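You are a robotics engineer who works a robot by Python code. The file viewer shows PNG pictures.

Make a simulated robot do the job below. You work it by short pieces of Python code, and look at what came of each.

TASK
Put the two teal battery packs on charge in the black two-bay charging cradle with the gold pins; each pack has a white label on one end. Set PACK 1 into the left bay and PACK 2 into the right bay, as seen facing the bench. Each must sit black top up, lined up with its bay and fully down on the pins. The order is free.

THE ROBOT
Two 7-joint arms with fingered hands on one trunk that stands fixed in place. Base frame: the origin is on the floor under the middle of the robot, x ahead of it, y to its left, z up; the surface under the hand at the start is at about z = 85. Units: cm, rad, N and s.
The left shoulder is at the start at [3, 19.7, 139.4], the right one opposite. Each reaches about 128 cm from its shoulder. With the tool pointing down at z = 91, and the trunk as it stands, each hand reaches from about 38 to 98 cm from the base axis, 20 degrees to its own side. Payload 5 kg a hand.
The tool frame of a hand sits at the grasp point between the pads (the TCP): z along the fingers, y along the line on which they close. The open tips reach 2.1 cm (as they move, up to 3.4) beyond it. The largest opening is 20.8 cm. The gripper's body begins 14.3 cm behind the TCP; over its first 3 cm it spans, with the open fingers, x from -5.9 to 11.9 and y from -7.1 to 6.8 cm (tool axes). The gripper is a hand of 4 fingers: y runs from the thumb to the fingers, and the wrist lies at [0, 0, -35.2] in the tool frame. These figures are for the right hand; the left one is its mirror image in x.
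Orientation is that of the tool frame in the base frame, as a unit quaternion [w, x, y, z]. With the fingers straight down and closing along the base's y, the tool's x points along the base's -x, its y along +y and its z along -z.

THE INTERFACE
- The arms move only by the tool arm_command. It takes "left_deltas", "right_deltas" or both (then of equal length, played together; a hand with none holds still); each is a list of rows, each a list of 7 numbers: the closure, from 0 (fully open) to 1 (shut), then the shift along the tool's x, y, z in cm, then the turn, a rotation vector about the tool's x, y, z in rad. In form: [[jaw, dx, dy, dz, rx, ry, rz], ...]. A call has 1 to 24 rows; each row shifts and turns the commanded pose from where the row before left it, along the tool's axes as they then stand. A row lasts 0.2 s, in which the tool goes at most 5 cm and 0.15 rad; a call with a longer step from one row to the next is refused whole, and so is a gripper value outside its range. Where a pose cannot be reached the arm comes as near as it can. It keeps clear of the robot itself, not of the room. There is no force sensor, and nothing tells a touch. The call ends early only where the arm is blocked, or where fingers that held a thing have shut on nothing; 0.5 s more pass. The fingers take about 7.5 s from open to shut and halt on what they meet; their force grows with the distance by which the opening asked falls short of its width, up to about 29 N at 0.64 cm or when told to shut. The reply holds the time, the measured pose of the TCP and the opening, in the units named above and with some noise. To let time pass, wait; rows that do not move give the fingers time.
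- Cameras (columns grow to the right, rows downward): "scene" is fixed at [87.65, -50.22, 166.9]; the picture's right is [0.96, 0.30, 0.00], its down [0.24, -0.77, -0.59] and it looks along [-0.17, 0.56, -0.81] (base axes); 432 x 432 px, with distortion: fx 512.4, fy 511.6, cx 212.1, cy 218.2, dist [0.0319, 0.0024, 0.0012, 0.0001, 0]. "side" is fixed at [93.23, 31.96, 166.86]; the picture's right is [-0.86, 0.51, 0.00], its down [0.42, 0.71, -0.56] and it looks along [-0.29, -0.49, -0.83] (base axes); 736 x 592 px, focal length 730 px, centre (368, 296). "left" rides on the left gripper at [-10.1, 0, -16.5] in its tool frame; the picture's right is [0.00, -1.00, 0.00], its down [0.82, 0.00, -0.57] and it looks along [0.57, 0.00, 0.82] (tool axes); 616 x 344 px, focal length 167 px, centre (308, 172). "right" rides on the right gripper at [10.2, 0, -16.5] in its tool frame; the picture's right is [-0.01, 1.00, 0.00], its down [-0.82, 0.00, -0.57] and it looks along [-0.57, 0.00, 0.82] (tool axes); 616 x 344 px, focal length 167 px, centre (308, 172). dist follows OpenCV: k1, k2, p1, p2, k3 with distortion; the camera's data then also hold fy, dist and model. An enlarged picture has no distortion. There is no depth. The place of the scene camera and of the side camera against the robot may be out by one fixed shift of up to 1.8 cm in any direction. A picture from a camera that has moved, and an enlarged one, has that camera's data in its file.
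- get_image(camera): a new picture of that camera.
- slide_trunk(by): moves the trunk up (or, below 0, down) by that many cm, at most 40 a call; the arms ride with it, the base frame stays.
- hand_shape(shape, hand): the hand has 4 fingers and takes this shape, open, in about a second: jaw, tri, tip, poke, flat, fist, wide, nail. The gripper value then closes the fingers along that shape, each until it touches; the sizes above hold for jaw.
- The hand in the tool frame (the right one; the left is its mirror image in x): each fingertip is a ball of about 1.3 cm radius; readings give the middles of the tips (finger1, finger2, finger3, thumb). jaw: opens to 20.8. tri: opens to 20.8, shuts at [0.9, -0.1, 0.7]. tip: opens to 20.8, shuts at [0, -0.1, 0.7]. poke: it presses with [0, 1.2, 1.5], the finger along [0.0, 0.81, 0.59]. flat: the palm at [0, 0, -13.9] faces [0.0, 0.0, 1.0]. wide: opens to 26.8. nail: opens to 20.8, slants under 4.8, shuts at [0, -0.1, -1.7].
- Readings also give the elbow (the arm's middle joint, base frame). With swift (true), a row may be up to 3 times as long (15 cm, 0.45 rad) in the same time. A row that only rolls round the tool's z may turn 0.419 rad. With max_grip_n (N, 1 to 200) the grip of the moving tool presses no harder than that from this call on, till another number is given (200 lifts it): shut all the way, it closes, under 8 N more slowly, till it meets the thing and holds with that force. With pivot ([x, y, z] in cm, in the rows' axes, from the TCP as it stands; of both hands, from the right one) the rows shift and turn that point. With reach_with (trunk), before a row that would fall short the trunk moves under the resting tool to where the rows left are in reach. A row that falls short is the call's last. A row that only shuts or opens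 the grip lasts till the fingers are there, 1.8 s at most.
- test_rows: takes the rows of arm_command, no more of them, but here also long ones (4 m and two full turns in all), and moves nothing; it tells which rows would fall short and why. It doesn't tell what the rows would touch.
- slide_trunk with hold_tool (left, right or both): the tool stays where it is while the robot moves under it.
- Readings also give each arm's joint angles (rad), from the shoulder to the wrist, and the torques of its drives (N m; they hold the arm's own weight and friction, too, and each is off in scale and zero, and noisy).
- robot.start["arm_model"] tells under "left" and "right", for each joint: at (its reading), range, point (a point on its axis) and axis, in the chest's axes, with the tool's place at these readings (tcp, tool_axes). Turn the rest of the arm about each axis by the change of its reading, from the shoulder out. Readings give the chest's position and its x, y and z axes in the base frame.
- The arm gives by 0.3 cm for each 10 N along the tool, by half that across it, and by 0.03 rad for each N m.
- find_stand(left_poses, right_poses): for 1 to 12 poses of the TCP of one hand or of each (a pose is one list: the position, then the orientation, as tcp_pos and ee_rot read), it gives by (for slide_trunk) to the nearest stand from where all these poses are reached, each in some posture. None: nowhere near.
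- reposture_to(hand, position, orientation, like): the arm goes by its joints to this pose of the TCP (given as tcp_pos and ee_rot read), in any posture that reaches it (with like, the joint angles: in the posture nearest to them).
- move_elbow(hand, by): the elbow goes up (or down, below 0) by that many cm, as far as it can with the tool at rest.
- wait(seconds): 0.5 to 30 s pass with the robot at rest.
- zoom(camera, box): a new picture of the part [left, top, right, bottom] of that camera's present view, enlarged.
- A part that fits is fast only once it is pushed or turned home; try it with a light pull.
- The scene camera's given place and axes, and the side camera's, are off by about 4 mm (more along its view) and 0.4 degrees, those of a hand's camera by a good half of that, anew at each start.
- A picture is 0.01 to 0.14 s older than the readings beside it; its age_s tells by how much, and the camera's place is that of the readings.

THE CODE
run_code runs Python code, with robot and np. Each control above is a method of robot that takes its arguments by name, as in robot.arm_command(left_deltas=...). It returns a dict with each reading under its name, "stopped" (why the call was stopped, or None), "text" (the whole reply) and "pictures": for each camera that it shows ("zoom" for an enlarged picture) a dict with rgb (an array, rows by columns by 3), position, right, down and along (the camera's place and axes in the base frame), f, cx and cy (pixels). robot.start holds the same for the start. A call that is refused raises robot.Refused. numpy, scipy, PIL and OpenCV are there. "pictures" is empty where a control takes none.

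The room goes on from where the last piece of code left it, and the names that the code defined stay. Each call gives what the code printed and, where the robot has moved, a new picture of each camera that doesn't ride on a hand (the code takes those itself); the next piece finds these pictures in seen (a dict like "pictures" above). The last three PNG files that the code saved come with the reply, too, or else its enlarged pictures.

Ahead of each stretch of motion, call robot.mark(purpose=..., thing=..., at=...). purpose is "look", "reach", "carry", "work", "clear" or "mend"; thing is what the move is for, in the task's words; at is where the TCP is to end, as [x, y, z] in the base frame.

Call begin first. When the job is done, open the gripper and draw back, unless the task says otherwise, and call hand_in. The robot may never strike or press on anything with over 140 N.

Request:
begin()

```text
The code runs in /workdir/runs/start0.
t: 0.0
left_tcp_pos: [63.67, 14.17, 116.41]
left_ee_rot: [0.0, 0.0, 1.0, 0.0]
left_opening: 20.78
left_shape: jaw
left_fingertips: [[-3.63, 11.67, 0.83], [-0.02, 11.71, 0.75], [3.73, 11.69, 0.75], [0.05, -12.0, 0.54]]
left_joint angles: [-0.298, 0.529, -0.182, 1.869, -0.349, 0.829, 1.957]
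left_joint torques: [-12.85, -26.97, 8.66, -11.26, -0.86, -0.14, -0.47]
left_elbow: [29.53, 26.19, 178.95]
right_tcp_pos: [64.26, -29.71, 117.36]
right_ee_rot: [-0.001, 0.0, 1.0, 0.0]
right_opening: 20.8
right_shape: jaw
right_fingertips: [[3.68, 11.56, 0.94], [0.06, 11.61, 0.87], [-3.71, 11.61, 0.88], [-0.01, -11.9, 0.67]]
right_joint angles: [-0.042, 0.449, -0.148, 1.831, -0.375, 0.867, -1.417]
right_joint torques: [-19.17, -38.49, 3.04, -18.02, 0.16, 0.1, -0.09]
right_elbow: [27.64, -33.37, 178.51]
trunk travel left (down, up): [-24.7, 24.3]
chest position: [0.51, -0.17, 139.26]
chest axes: [[1.0, -0.0004, -0.0039], [0.0004, 1.0, 0.0004], [0.0039, -0.0004, 1.0]]
at 0 s; pictures: scene, side
```

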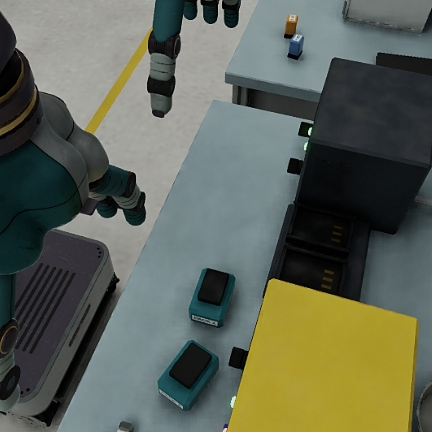

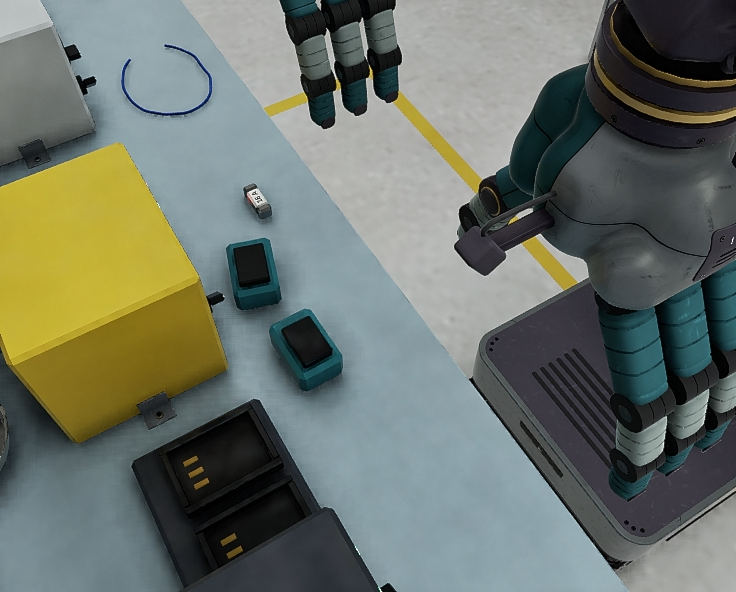

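```python
from PIL import Image
import json
def sv(p,n): Image.fromarray(p['rgb']).save(n)
print(robot.start.keys())
print(robot.start['arm_model'])
z1=robot.zoom(camera='scene',box=[140,250,280,420])['pictures']['zoom']
z2=robot.zoom(camera='scene',box=[255,185,385,315])['pictures']['zoom']
z3=robot.zoom(camera='side',box=[205,225,375,405])['pictures']['zoom']
for z in (z1,z2,z3): print({k:(v if k!='rgb' else v.shape) for k,v in z.items()})
sv(z1,'a.png');sv(z2,'b.png');sv(z3,'c.png')
```

```text
dict_keys(['stopped', 'text', 't', 'left_tcp_pos', 'left_ee_rot', 'left_opening', 'left_shape', 'left_fingertips', 'left_joint angles', 'left_joint torques', 'left_elbow', 'right_tcp_pos', 'right_ee_rot', 'right_opening', 'right_shape', 'right_fingertips', 'right_joint angles', 'right_joint torques', 'right_elbow', 'trunk travel left (down, up)', 'chest position', 'chest axes', 'pictures', 'arm_model'])
{'left': {'at': [-0.29915, 0.52883, -0.18239, 1.86837, -0.34924, 0.82955, 1.95617], 'range': [[-2.25147, 2.25147], [-1.46608, 2.05949], [-2.56563, 2.56563], [0.03491, 2.56563], [-2.86234, 2.86234], [-2.00713, 2.00713], [-3.00197, 3.00197]], 'point': [[2.53, 13.64, -16.54], [2.46, 19.75, 0.17], [9.33, 22.0, 12.57], [29.1, 26.2, 39.62], [41.89, 22.61, 33.15], [62.55, 14.27, 13.02], [62.6, 14.27, 6.02]], 'axis': [[-0.0036, 0.3433, 0.9392], [0.2959, 0.8975, -0.3269], [-0.4789, -0.1568, -0.8638], [0.1412, 0.9574, -0.252], [-0.6879, 0.2779, 0.6705], [0.3763, 0.9265, 0.002], [-0.0067, 0.0006, 1.0]], 'slides': [False, False, False, False, False, False, False], 'tcp': [62.79, 14.25, -22.2], 'tool_axes': [[-1.0, 0.0003, -0.0067], [0.0003, 1.0, -0.0006], [0.0067, -0.0006, -1.0]]}, 'right': {'at': [-0.04276, 0.4482, -0.14888, 1.82998, -0.37542, 0.86795, -1.41703], 'range': [[-2.25147, 2.25147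], [-1.46608, 2.05949], [-2.56563, 2.56563], [0.03491, 2.56563], [-2.86234, 2.86234], [-2.00713, 2.00713], [-3.00197, 3.00197]], 'point': [[2.53, -13.53, -16.53], [2.46, -19.63, 0.19], [8.63, -23.81, 12.46], [26.89, -33.37, 39.2], [40.38, -32.89, 33.21], [63.16, -29.39, 13.95], [63.2, -29.39, 6.95]], 'axis': [[0.0036, 0.3425, -0.9395], [-0.0441, 0.9387, 0.342], [0.4296, -0.2913, 0.8548], [0.0902, 0.9557, 0.2803], [0.7584, 0.1165, -0.6414], [-0.1528, 0.9883, -0.0011], [0.0068, -0.0001, -1.0]], 'slides': [False, False, False, False, False, False, False], 'tcp': [63.4, -29.4, -21.26], 'tool_axes': [[-1.0, 0.0003, -0.0068], [0.0003, 1.0, -0.0001], [0.0068, -0.0001, -1.0]]}}
{'position': array([ 87.65, -50.22, 166.9 ]), 'right': array([0.9553, 0.2958, 0.    ]), 'down': array([ 0.2392, -0.7725, -0.5882]), 'along': array([-0.174 ,  0.5619, -0.8087]), 'f': 1309.7, 'cx': 221.3, 'cy': -81.4, 'age_s': 0.101, 'rgb': (432, 432, 3)}
{'position': array([ 87.65, -50.22, 166.9 ]), 'right': array([0.9553, 0.2958, 0.    ]), 'down': array([ 0.2392, -0.7725, -0.5882]), 'along': array([-0.174 ,  0.5619, -0.8087]), 'f': 1703.0, 'cx': -141.5, 'cy': 110.4, 'age_s': 0.101, 'rgb': (432, 432, 3)}
{'position': array([ 93.23,  31.96, 166.86]), 'right': array([-0.8607,  0.5091,  0.    ]), 'down': array([ 0.4202,  0.7104, -0.5646]), 'along': array([-0.2874, -0.4859, -0.8254]), 'f': 2401.7, 'cx': 624.5, 'cy': 233.5, 'age_s': 0.117, 'rgb': (592, 736, 3)}
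at 0 s; pictures: a.png, b.png, c.png
```

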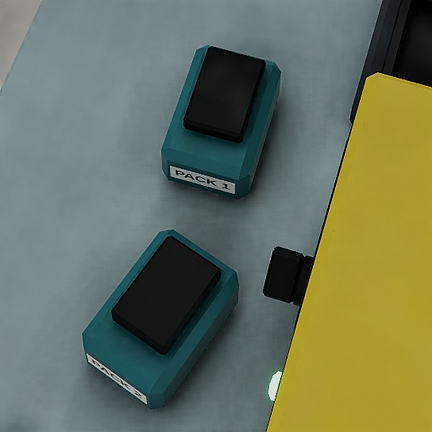

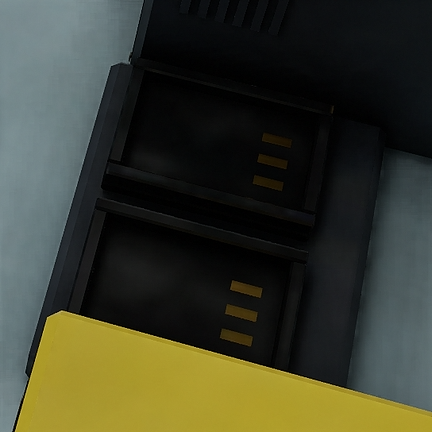

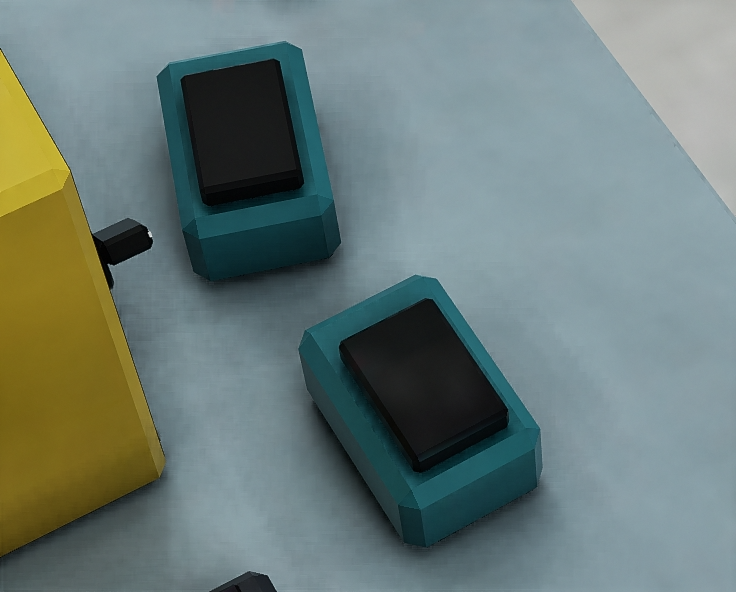

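```python
z4=robot.zoom(camera='side',box=[120,385,360,592])['pictures']['zoom']
L0=robot.get_image(camera='left')['pictures']['left']
R0=robot.get_image(camera='right')['pictures']['right']
def gam(p,n,g=0.5,s=1):
    a=(255*(p['rgb']/255.)**g).astype(np.uint8)
    im=Image.fromarray(a)
    if s!=1: im=im.resize((int(im.width*s),int(im.height*s)),Image.BICUBIC)
    im.save(n)
gam(z4,'a.png',0.5,1.5);gam(L0,'b.png',0.8,2);gam(R0,'c.png',0.8,2)
for z in (z4,L0,R0): print({k:(v if k!='rgb' else v.shape) for k,v in z.items()})
```

```text
{'position': array([ 93.23,  31.96, 166.86]), 'right': array([-0.8607,  0.5091,  0.    ]), 'down': array([ 0.4202,  0.7104, -0.5646]), 'along': array([-0.2874, -0.4859, -0.8254]), 'f': 2088.4, 'cx': 734.1, 'cy': -254.5, 'age_s': 0.117, 'rgb': (592, 736, 3)}
{'position': array([ 73.88,  14.09, 132.84]), 'right': array([ 0.0042, -1.    ,  0.0014]), 'down': array([-0.8188, -0.0026,  0.574 ]), 'along': array([-0.574 , -0.0035, -0.8189]), 'f': 167.2, 'cx': 308.0, 'cy': 172.0, 'age_s': 0.1, 'rgb': (344, 616, 3)}
{'position': array([ 54.09, -29.53, 133.56]), 'right': array([4.9e-03, 1.0e+00, 3.0e-04]), 'down': array([ 0.8214, -0.0042,  0.5704]), 'along': array([ 0.5704, -0.0026, -0.8214]), 'f': 167.2, 'cx': 308.0, 'cy': 172.0, 'age_s': 0.116, 'rgb': (344, 616, 3)}
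at 0 s; pictures: a.png, b.png, c.png
```

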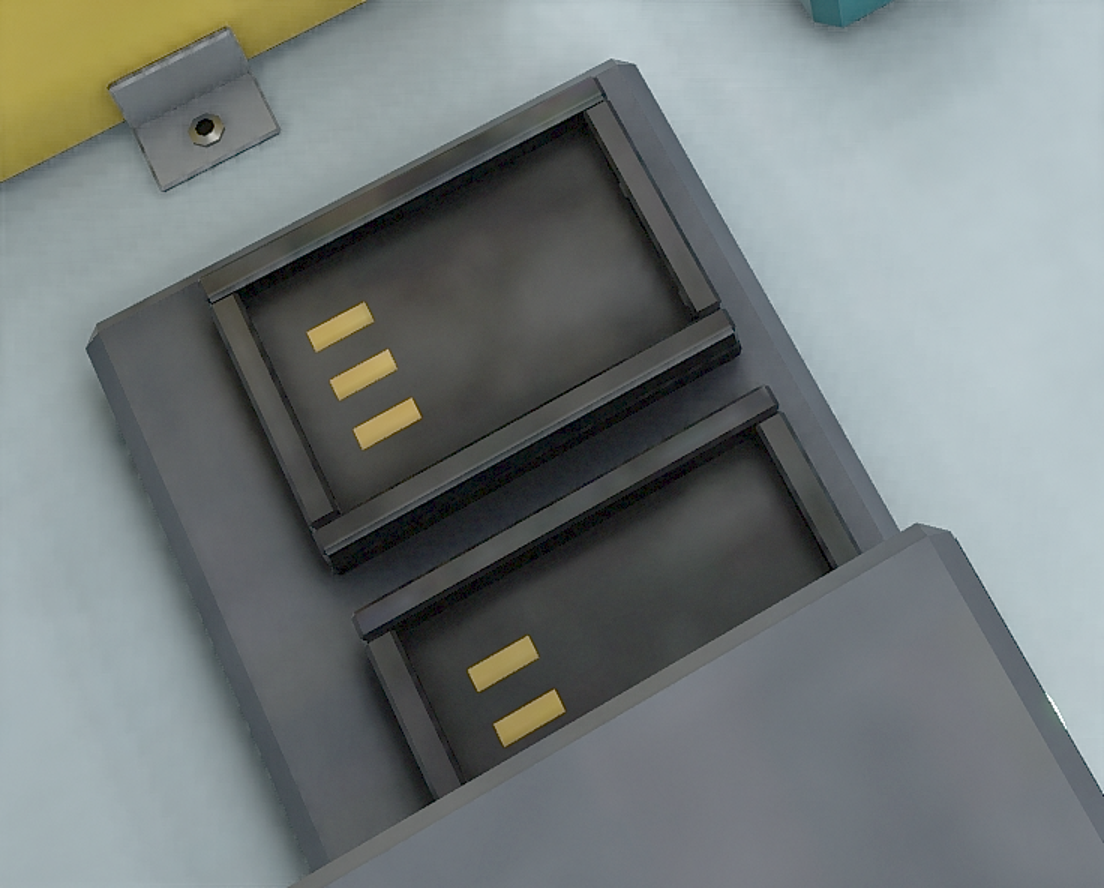

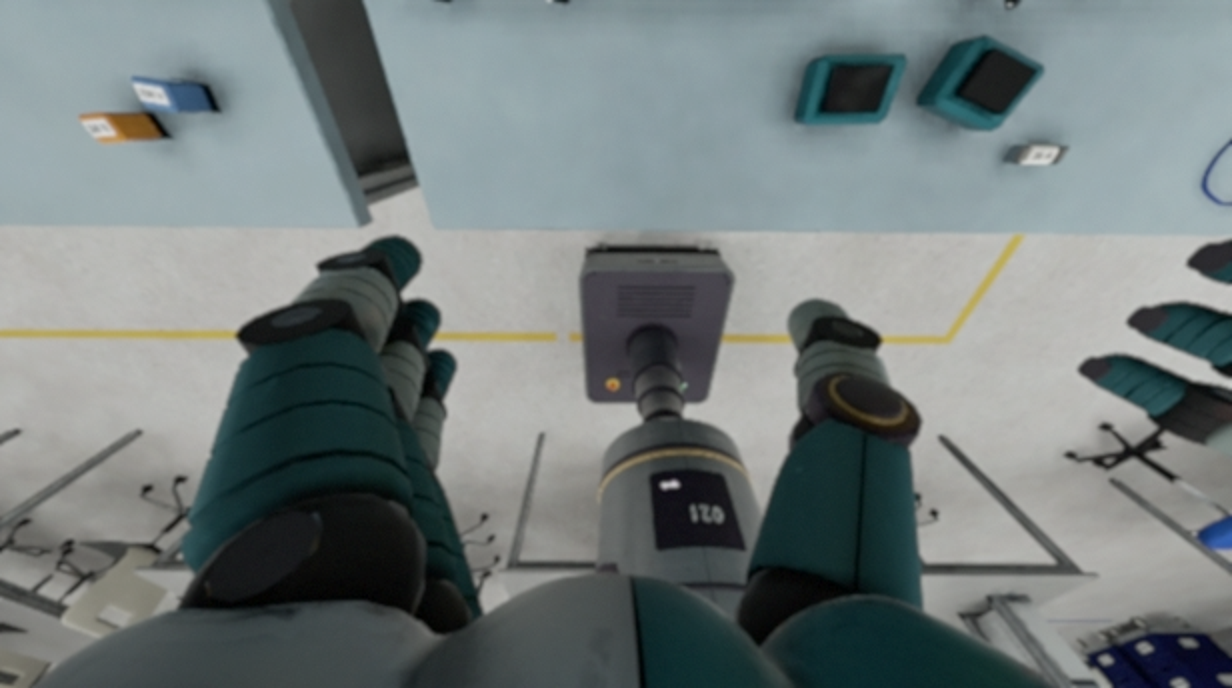

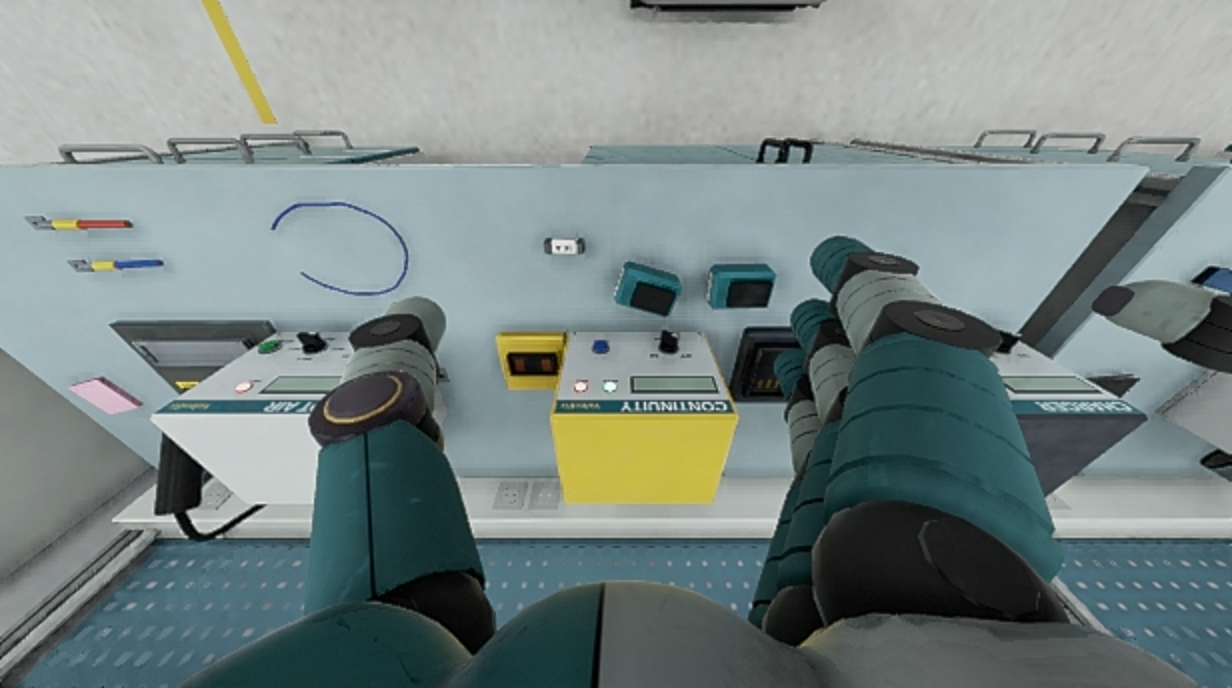

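```python
def Z(cam,box): return robot.zoom(camera=cam,box=box)['pictures']['zoom']
z5=Z('side',[155,400,295,515])
z6=Z('scene',[275,195,365,285])
z7=Z('right',[295,115,415,215])
gam(z5,'a.png',0.45,1.5);gam(z6,'b.png',0.4,2.5);gam(z7,'c.png',0.6,2)
for z in (z5,z6,z7): print({k:(v if k!='rgb' else v.shape) for k,v in z.items()})
```

```text
{'position': array([ 93.23,  31.96, 166.86]), 'right': array([-0.8607,  0.5091,  0.    ]), 'down': array([ 0.4202,  0.7104, -0.5646]), 'along': array([-0.2874, -0.4859, -0.8254]), 'f': 3759.1, 'cx': 1104.1, 'cy': -535.4, 'age_s': 0.117, 'rgb': (592, 736, 3)}
{'position': array([ 87.65, -50.22, 166.9 ]), 'right': array([0.9553, 0.2958, 0.    ]), 'down': array([ 0.2392, -0.7725, -0.5882]), 'along': array([-0.174 ,  0.5619, -0.8087]), 'f': 2460.1, 'cx': -300.8, 'cy': 111.3, 'age_s': 0.101, 'rgb': (432, 432, 3)}
{'position': array([ 54.09, -29.53, 133.56]), 'right': array([4.9e-03, 1.0e+00, 3.0e-04]), 'down': array([ 0.8214, -0.0042,  0.5704]), 'along': array([ 0.5704, -0.0026, -0.8214]), 'f': 575.1, 'cx': 146.3, 'cy': 196.1, 'age_s': 0.116, 'rgb': (344, 616, 3)}
at 0 s; pictures: a.png, b.png, c.png
```

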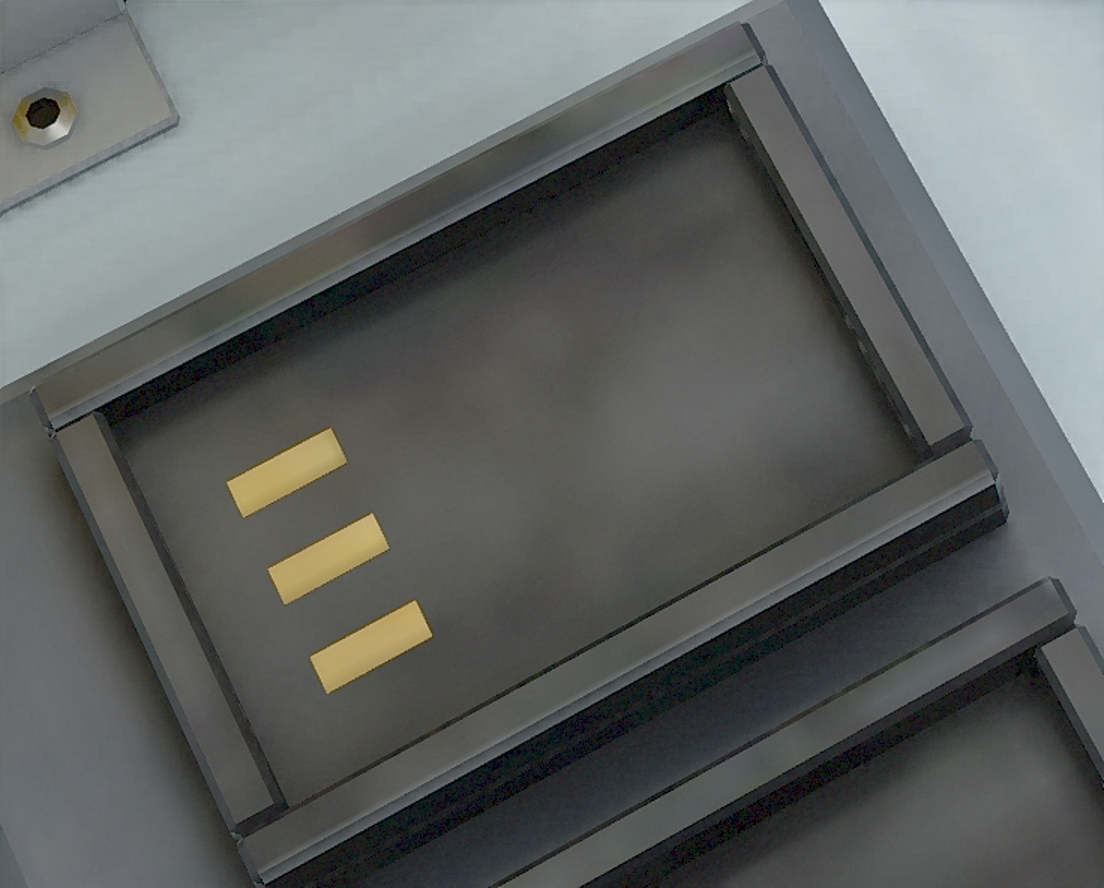

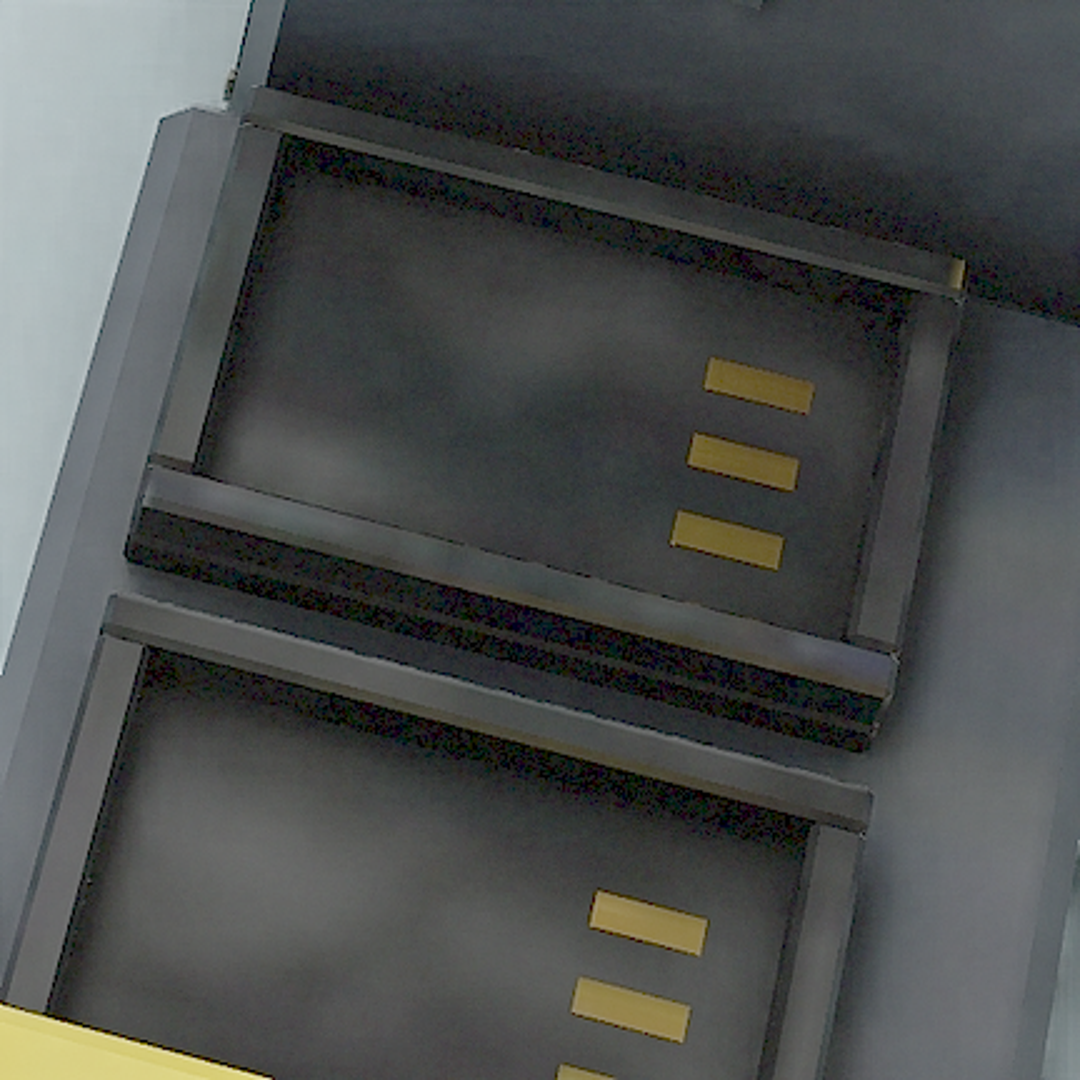

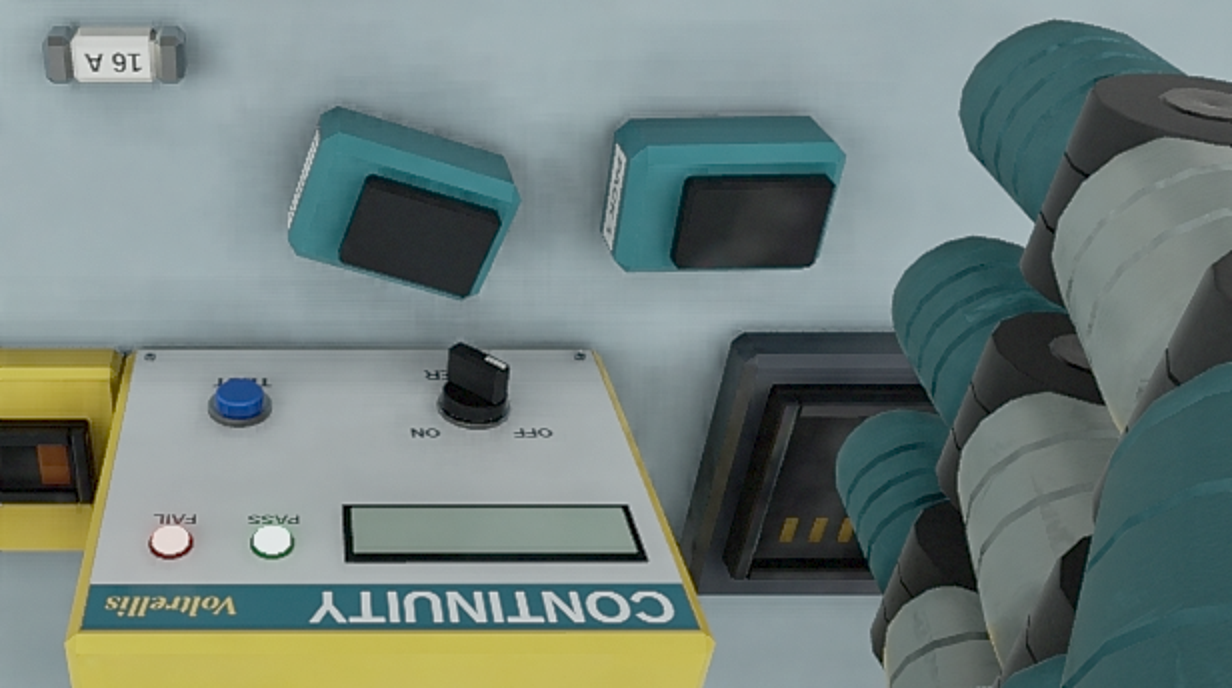

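```python
z8=Z('left',[390,0,540,90])
z9=Z('scene',[170,255,255,340])
z10=Z('scene',[145,330,230,415])
gam(z8,'a.png',0.6,2);gam(z9,'b.png',0.55,2.5);gam(z10,'c.png',0.55,2.5)
for z in (z8,z9,z10): print({k:(v if k!='rgb' else v.shape) for k,v in z.items()})
```

```text
{'position': array([ 73.88,  14.09, 132.84]), 'right': array([ 0.0042, -1.    ,  0.0014]), 'down': array([-0.8188, -0.0026,  0.574 ]), 'along': array([-0.574 , -0.0035, -0.8189]), 'f': 639.1, 'cx': -292.1, 'cy': 657.4, 'age_s': 0.1, 'rgb': (344, 616, 3)}
{'position': array([ 87.65, -50.22, 166.9 ]), 'right': array([0.9553, 0.2958, 0.    ]), 'down': array([ 0.2392, -0.7725, -0.5882]), 'along': array([-0.174 ,  0.5619, -0.8087]), 'f': 2605.7, 'cx': 214.1, 'cy': -187.0, 'age_s': 0.101, 'rgb': (432, 432, 3)}
{'position': array([ 87.65, -50.22, 166.9 ]), 'right': array([0.9553, 0.2958, 0.    ]), 'down': array([ 0.2392, -0.7725, -0.5882]), 'along': array([-0.174 ,  0.5619, -0.8087]), 'f': 2610.7, 'cx': 341.0, 'cy': -567.5, 'age_s': 0.101, 'rgb': (432, 432, 3)}
at 0 s; pictures: a.png, b.png, c.png
```

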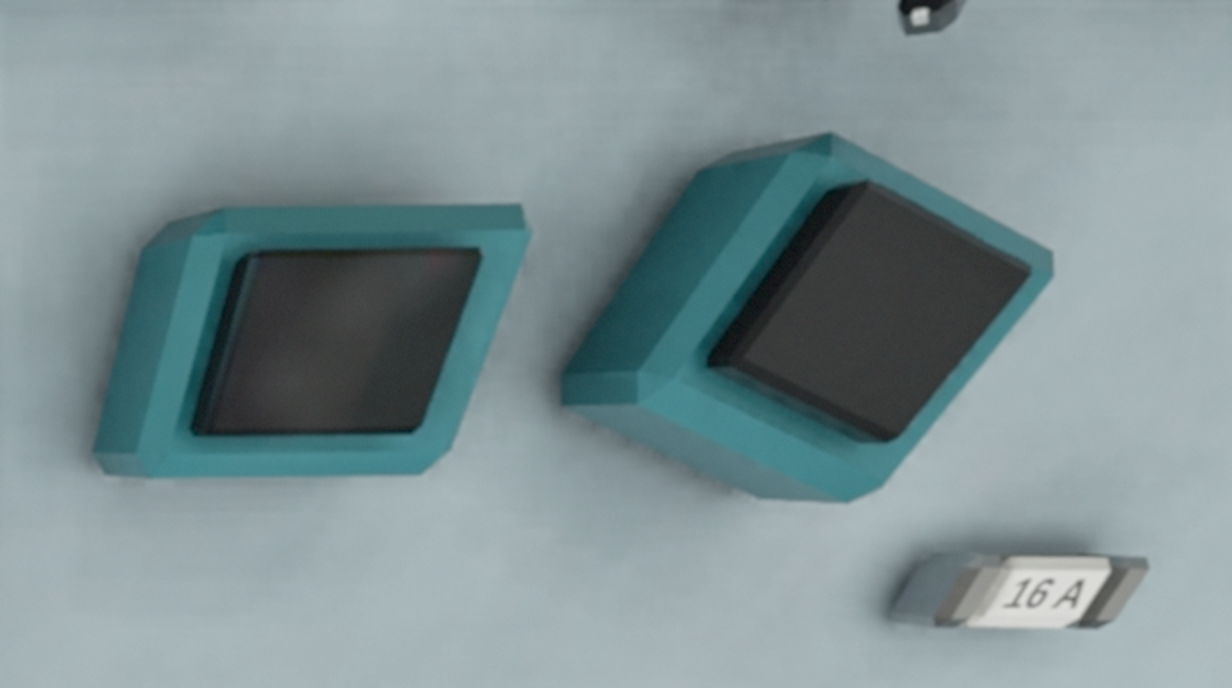

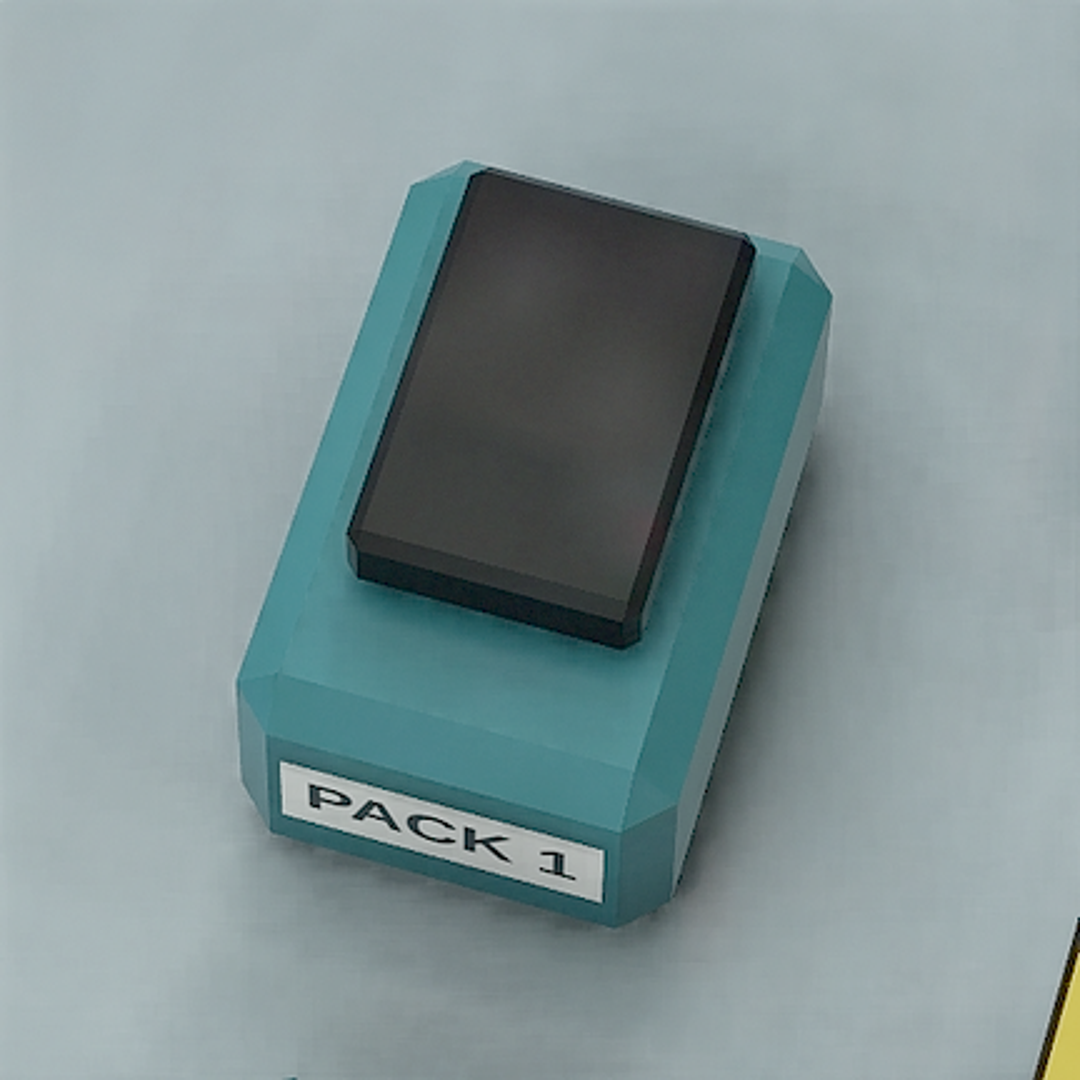

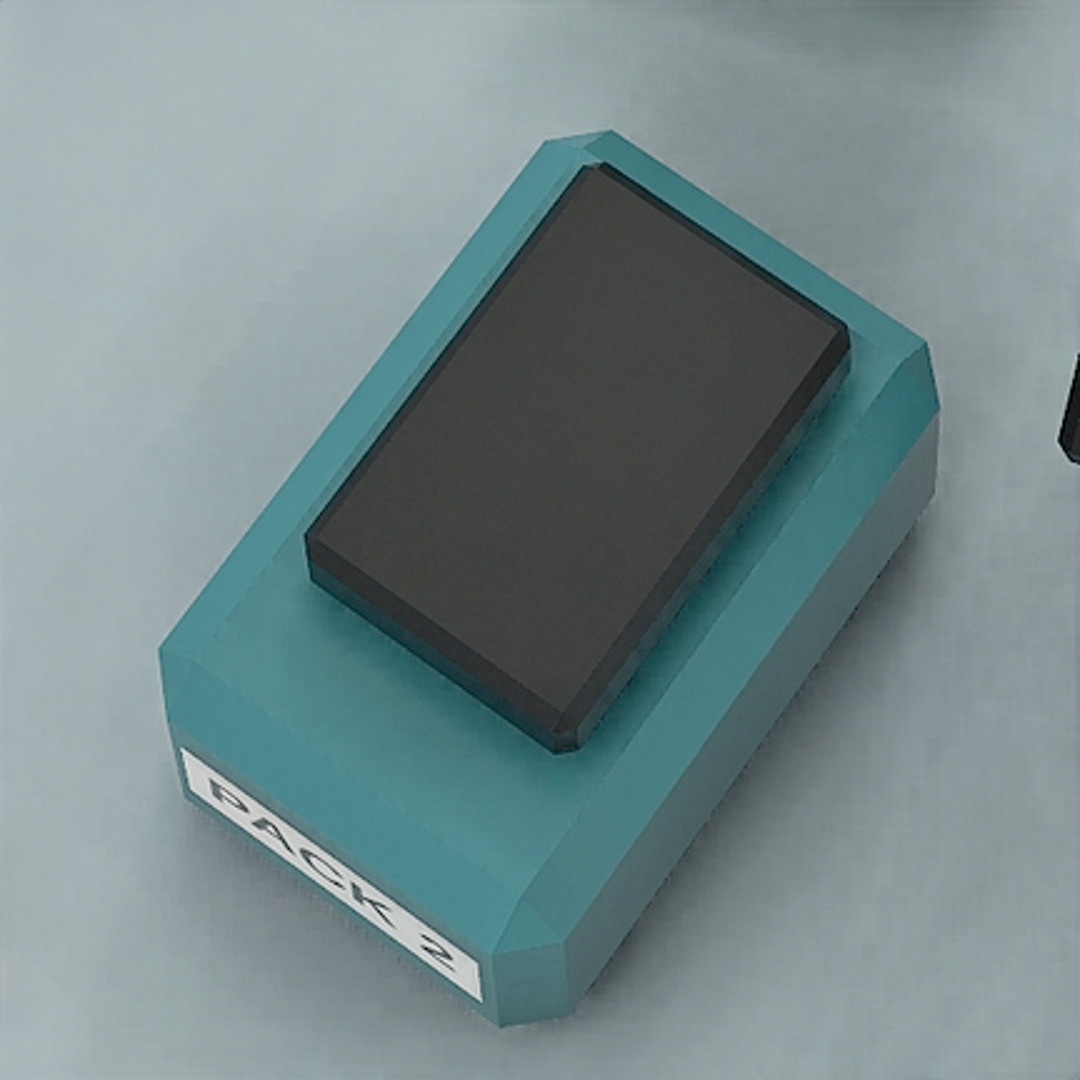

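```python
z11=Z('side',[245,300,370,400])
z12=Z('side',[190,225,315,325])
z13=Z('right',[297,115,401,173])
gam(z11,'a.png',0.55,1.5);gam(z12,'b.png',0.55,1.5);gam(z13,'c.png',0.55,2)
for z in (z11,z12,z13): print({k:(v if k!='rgb' else v.shape) for k,v in z.items()})
```

```text
{'position': array([ 93.23,  31.96, 166.86]), 'right': array([-0.8607,  0.5091,  0.    ]), 'down': array([ 0.4202,  0.7104, -0.5646]), 'along': array([-0.2874, -0.4859, -0.8254]), 'f': 4299.6, 'cx': 724.2, 'cy': -22.0, 'age_s': 0.117, 'rgb': (592, 736, 3)}
{'position': array([ 93.23,  31.96, 166.86]), 'right': array([-0.8607,  0.5091,  0.    ]), 'down': array([ 0.4202,  0.7104, -0.5646]), 'along': array([-0.2874, -0.4859, -0.8254]), 'f': 4299.6, 'cx': 1048.1, 'cy': 419.6, 'age_s': 0.117, 'rgb': (592, 736, 3)}
{'position': array([ 54.09, -29.53, 133.56]), 'right': array([4.9e-03, 1.0e+00, 3.0e-04]), 'down': array([ 0.8214, -0.0042,  0.5704]), 'along': array([ 0.5704, -0.0026, -0.8214]), 'f': 990.3, 'cx': 65.2, 'cy': 337.8, 'age_s': 0.116, 'rgb': (344, 616, 3)}
at 0 s; pictures: a.png, b.png, c.png
```

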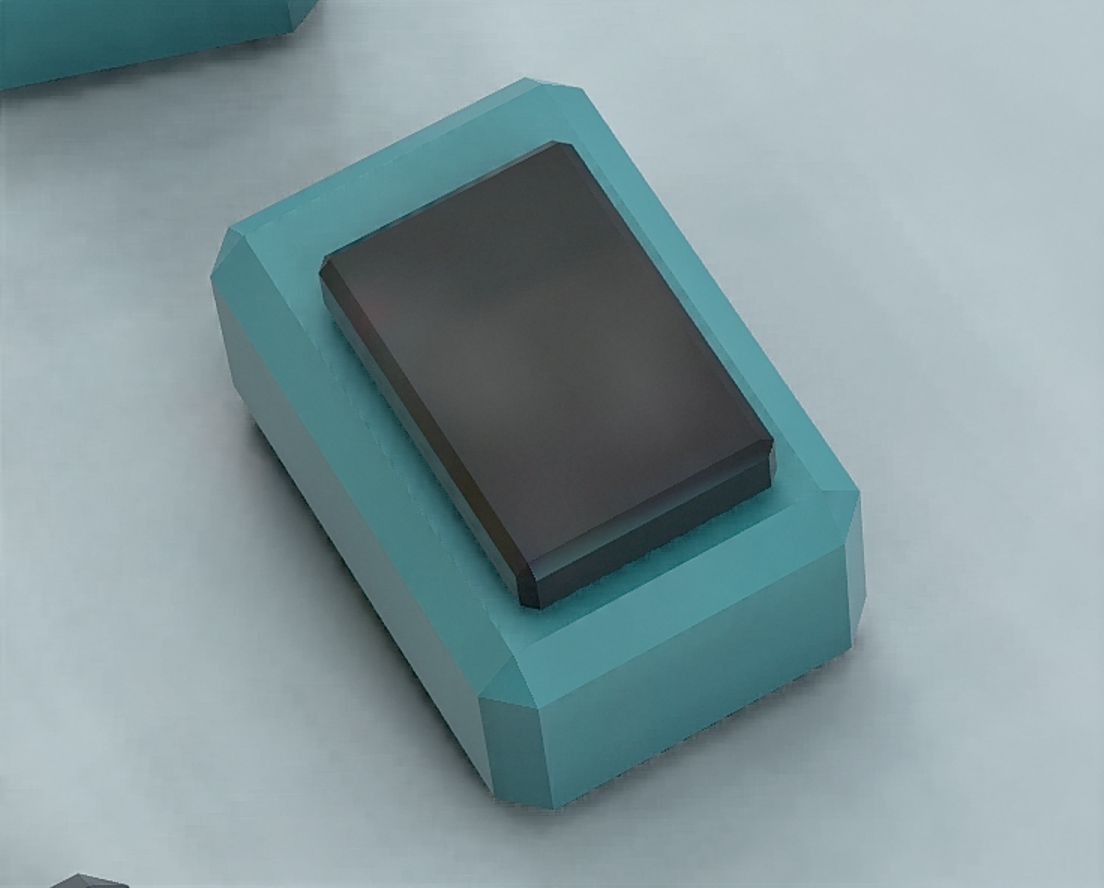

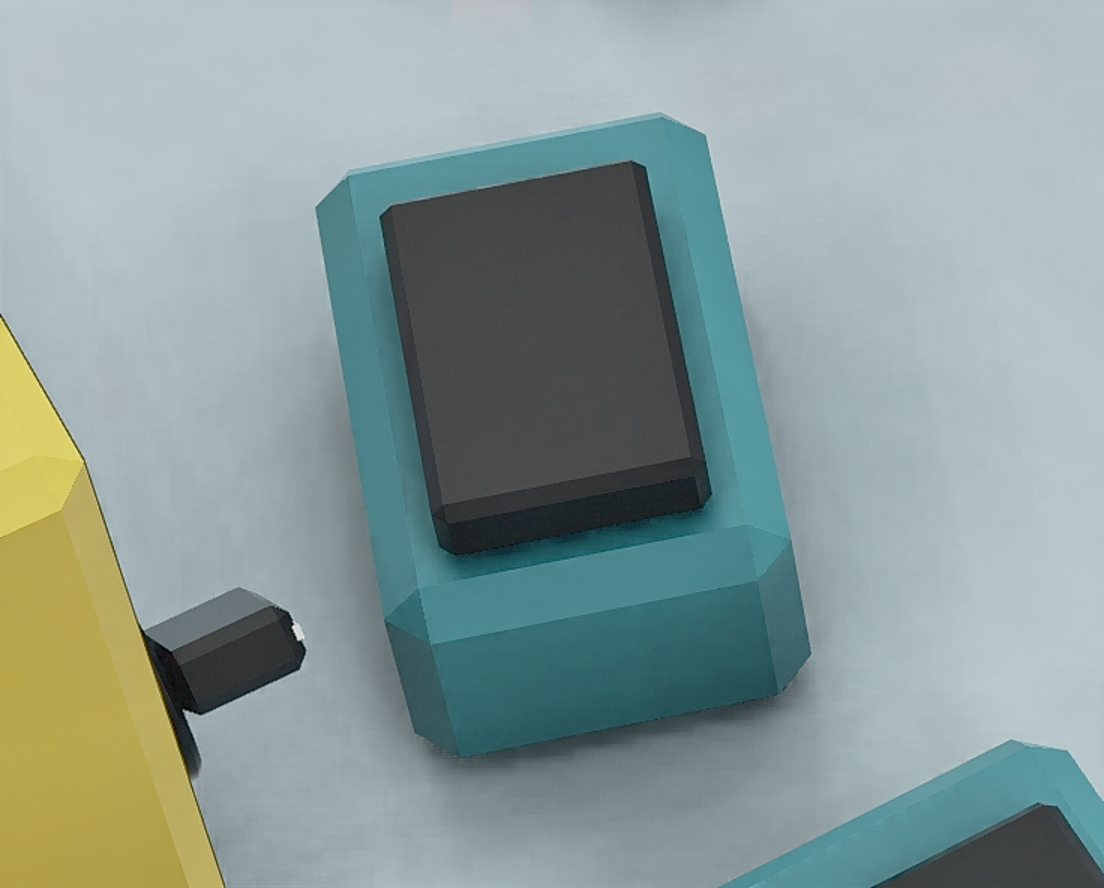

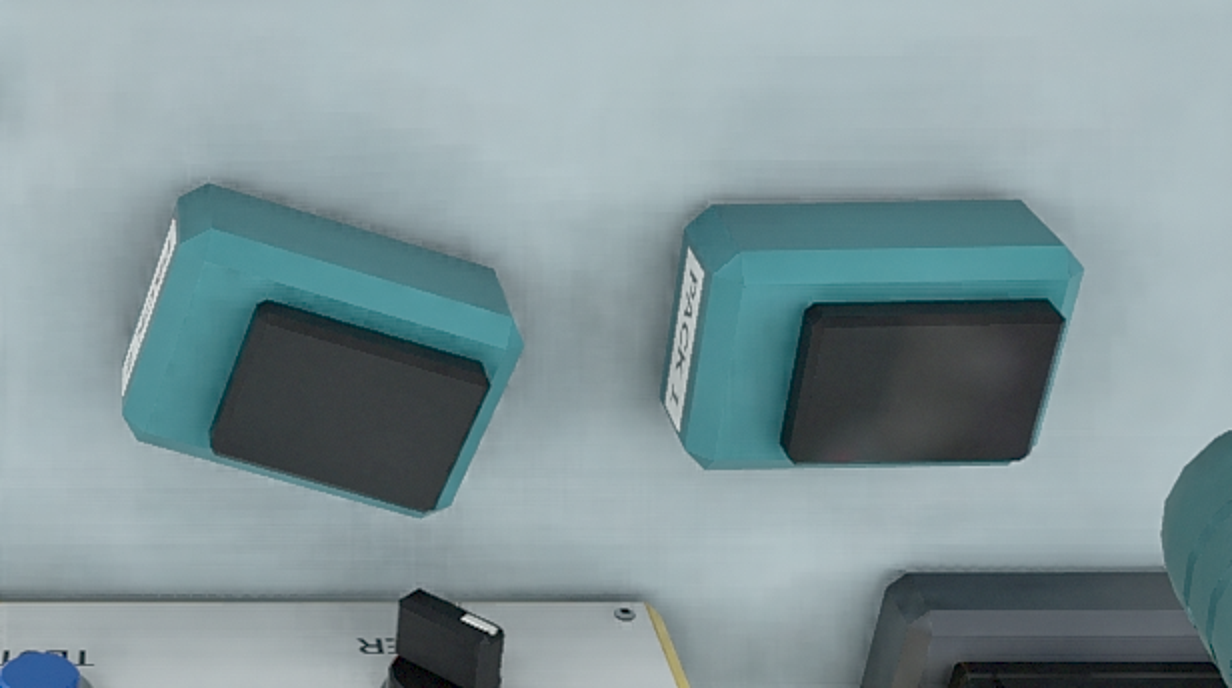

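```python
from scipy.optimize import least_squares
from scipy.spatial.transform import Rotation as Rot
def Rz(t): return Rot.from_rotvec([0,0,t]).as_matrix()
def vert(k,su,sv_,d):
    a,b,h,c,o,a2,b2,h2=d
    return np.array({'t':(su*(a-c),sv_*(b-c),h),'eu':(su*a,sv_*(b-c),h-c),'su':(su*(a-c),sv_*b,h-c),'el':(su*a,sv_*(b-c),c),'sl':(su*(a-c),sv_*b,c),'b':(su*(a-c),sv_*(b-c),0),'c':(o+su*a2,sv_*b2,h2)}[k])
def P(s):
    out=[]
    for it in s.split(';'):
        it=it.split()
        if not it: continue
        k=it[0][:-2]; su=1 if it[0][-2]=='+' else -1; s2=1 if it[0][-1]=='+' else -1
        out.append((k,su,s2,float(it[1]),float(it[2])))
    return out
OBS=[('scene',z9,2.5,0,P('t-+ 277 672;t-- 634 771;eu-+ 268 735;eu-- 621 832;su-+ 238 682;su-- 678 805;el-+ 272 833;el-- 613 927;sl-- 671 899;sl-+ 241 781;su+- 832 295;t+- 795 262;su++ 412 185;eu++ 466 160;eu+- 802 249;c-+ 359 530;c-- 628 602;c+- 742 240;c++ 484 173')),
('scene',z10,2.5,1,P('eu-- 494 951;su-- 564 941;t-- 527 890;el-- 499 1027;sl-- 569 1016;su-+ 160 651;eu-+ 168 722;el-+ 185 798;su++ 545 141;eu++ 611 129;eu+- 927 343;su+- 940 408;sl+- 934 495;c-+ 316 537;c-- 560 712;c+- 838 329;c++ 596 167')),
('side',z11,1.5,0,P('t+- 514 655;eu+- 540 709;su+- 479 697;el+- 554 809;sl+- 494 797;t++ 822 490;eu++ 845 545;su++ 860 491;el++ 851 648;sl++ 866 597;su-- 211 275;eu-- 231 227;t-- 245 235;eu-+ 526 77;su-+ 583 89;sl-- 234 385;c+- 529 563;c++ 762 439;c-+ 560 144;c-- 332 261')),
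('side',z12,1.5,1,P('t+- 419 588;eu+- 432 644;su+- 385 621;el+- 459 757;sl+- 415 733;t++ 746 525;eu++ 758 581;su++ 791 541;el++ 778 694;sl++ 811 654;su-- 316 208;eu-- 349 170;eu-+ 661 112;su-+ 706 135;c+- 443 505;c++ 691 457;c-+ 632 162;c-- 392 206')),
('right',z13,2,0,P('sl-+ 712 204;su-+ 738 252;t-+ 743 285;eu-+ 712 275;el-+ 685 228;sl++ 1021 200;su++ 1066 246;eu++ 1083 269;c-+ 818 326;c++ 1059 323;c-- 795 461;c+- 1024 457')),
('right',z13,2,1,P('sl-+ 209 183;su-+ 212 228;el-+ 178 198;t-+ 206 261;sl++ 494 268;su++ 514 317;eu++ 523 345;c-+ 263 322;c++ 486 387;c-- 216 451;c+- 431 511')),
('left',z8,2,0,P('su-- 521 204;su+- 220 209;t+- 222 234;eu+- 193 236;el+- 143 249;el++ 95 452;eu++ 141 454;su++ 152 477;sl++ 105 473;su-+ 421 474;c-- 479 254;c+- 258 256;c++ 210 430;c-+ 417 428')),
('left',z8,2,1,P('el++ 563 374;sl++ 562 404;eu++ 637 372;su++ 637 403;su+- 832 132;el+- 697 172;su-- 1052 251;su-+ 848 502;sl-+ 760 497;c+- 869 187;c-- 1028 271;c++ 744 360;c-+ 897 432'))]
# pins: bay(+1 left,-1 right), pin idx, corners list with (sx,sy)
so=[(1,-1),(-1,-1),(-1,1),(1,1)]; co=[(-1,1),(1,1),(1,-1),(-1,-1)]
PINS=[('side',z5,1.5,-1,-1,so,[(227,482),(331,428),(347,463),(244,517)]),('side',z5,1.5,-1,0,so,[(268,569),(373,514),(389,548),(285,604)]),('side',z5,1.5,-1,1,so,[(310,657),(416,600),(433,636),(328,693)]),
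('side',z4,1.5,1,-1,so,[(468,670),(528,635),(539,657),(478,692)]),('side',z4,1.5,1,0,so,[(493,724),(555,689),(565,711),(504,746)]),
('scene',z6,2.5,1,1,co,[(709,358),(815,382),(810,415),(705,390)]),('scene',z6,2.5,1,0,co,[(693,433),(800,458),(795,491),(687,466)]),('scene',z6,2.5,1,-1,co,[(676,511),(784,536),(779,570),(670,545)]),
('scene',z6,2.5,-1,1,co,[(595,890),(709,918),(703,955),(589,927)]),('scene',z6,2.5,-1,0,co,[(577,978),(691,1006),(685,1043),(571,1014)])]
CN=['scene','side','left','right']
COR={n:np.zeros(6) for n in CN}
def camRT(n,p,cor=None):
    c=(cor or COR)[n]
    M=np.array([p['right'],p['down'],p['along']],float).T
    U,_,Vt=np.linalg.svd(M);M=U@Vt
    pos=np.array(p['position'])+(c[:3] if n in('scene','side') else M@c[:3])
    return M@Rot.from_rotvec(c[3:]).as_matrix(),pos
def proj(n,p,X,s=1,cor=None):
    M,pos=camRT(n,p,cor); q=(np.atleast_2d(X)-pos)@M
    return np.c_[p['cx']+p['f']*q[:,0]/q[:,2],p['cy']+p['f']*q[:,1]/q[:,2]]*s
def ray(n,p,uv,s=1):
    M,pos=camRT(n,p); d=M@np.array([(uv[0]/s-p['cx'])/p['f'],(uv[1]/s-p['cy'])/p['f'],1]); return pos,d/np.linalg.norm(d)
def onz(n,p,uv,z,s=1,ax=2):
    o,d=ray(n,p,uv,s); return o+d*(z-o[ax])/d[ax]
def tri(*obs):
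    A=np.zeros((3,3));b=np.zeros(3);rs=[ray(*o) for o in obs]
    for o,d in rs: Q=np.eye(3)-np.outer(d,d);A+=Q;b+=Q@o
    X=np.linalg.solve(A,b); return X.round(2),[round(float(np.linalg.norm(np.cross(X-o,d))),2) for o,d in rs]
def unpack(x):
    cor={n:x[6*i:6*i+6].copy() for i,n in enumerate(CN)}
    for n in CN[:2]: cor[n][:3]+=x[24:27]
    return cor,x[27:35],x[35:41].reshape(2,3),x[41],x[42:50]
def res(x):
    cor,d,pk,zt,cr=unpack(x); r=[]
    for n,p,s,i,ob in OBS:
        X=np.array([Rz(pk[i,2])@vert(k,a,b,d)+[pk[i,0],pk[i,1],zt] for k,a,b,_,_ in ob])
        r+=list(((proj(n,p,X,s,cor)-np.array([o[3:] for o in ob]))/2).ravel())
    for n,p,s,bay,j,od,uv in PINS:
        X=np.array([Rz(cr[3])@np.array([a*cr[6],bay*cr[4]+j*cr[5]+b*cr[7],0])+cr[:3] for a,b in od])
        r+=list(((proj(n,p,X,s,cor)-np.array(uv))/2).ravel())
    for i in range(4):
        r+=list(x[6*i:6*i+3]/(0.35 if i<2 else 0.2))+list(x[6*i+3:6*i+6]/(0.006 if i<2 else 0.004))
    r+=list(x[24:27]/0.9)
    return np.array(r)
x0=np.r_[np.zeros(27),[4.2,2.8,3.5,.6,.4,2.5,1.7,4.5],[69,-10,1.57,70,-22,1.3],85,[86,2,87,0,4,1.3,.7,.25]]
S=least_squares(res,x0); COR,DIM,PK,ZT,CR=unpack(S.x)
np.set_printoptions(precision=3,suppress=True,linewidth=150)
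print(np.sqrt(np.mean(S.fun**2)),np.abs(S.fun).max());print(COR,DIM,PK,ZT,CR,sep='\n');print(S.x[:27])
print(np.sqrt(np.diag(np.linalg.inv(S.jac.T@S.jac)))[27:])
```

```text
0.6592613138464515 3.080063754506341
{'scene': array([-0.334, -0.053, -1.   ,  0.002,  0.006, -0.006]), 'side': array([-0.458,  0.141, -1.088, -0.002,  0.004,  0.004]), 'left': array([ 0.061, -0.075, -0.094,  0.001, -0.004, -0.004]), 'right': array([ 0.058, -0.072, -0.067,  0.   , -0.001, -0.003])}
[4.489 2.987 4.166 0.595 0.598 2.798 1.802 5.346]
[[ 75.806 -10.98    1.586]
 [ 76.293 -24.865   1.268]]
84.82548426917911
[93.905  2.471 88.586 -0.001  4.994  1.501  0.812  0.31 ]
[ 0.034 -0.094 -0.029  0.002  0.006 -0.006 -0.09   0.1   -0.117 -0.002  0.004  0.004  0.061 -0.075 -0.094  0.001 -0.004 -0.004  0.058 -0.072 -0.067
  0.    -0.001 -0.003 -0.368  0.041 -0.97 ]
[0.022 0.015 0.029 0.006 0.009 0.014 0.01  0.036 0.18  0.164 0.002 0.186 0.187 0.002 0.309 0.221 0.173 0.292 0.003 0.024 0.011 0.006 0.006]
at 0 s; pictures: none, as the robot has not moved
```

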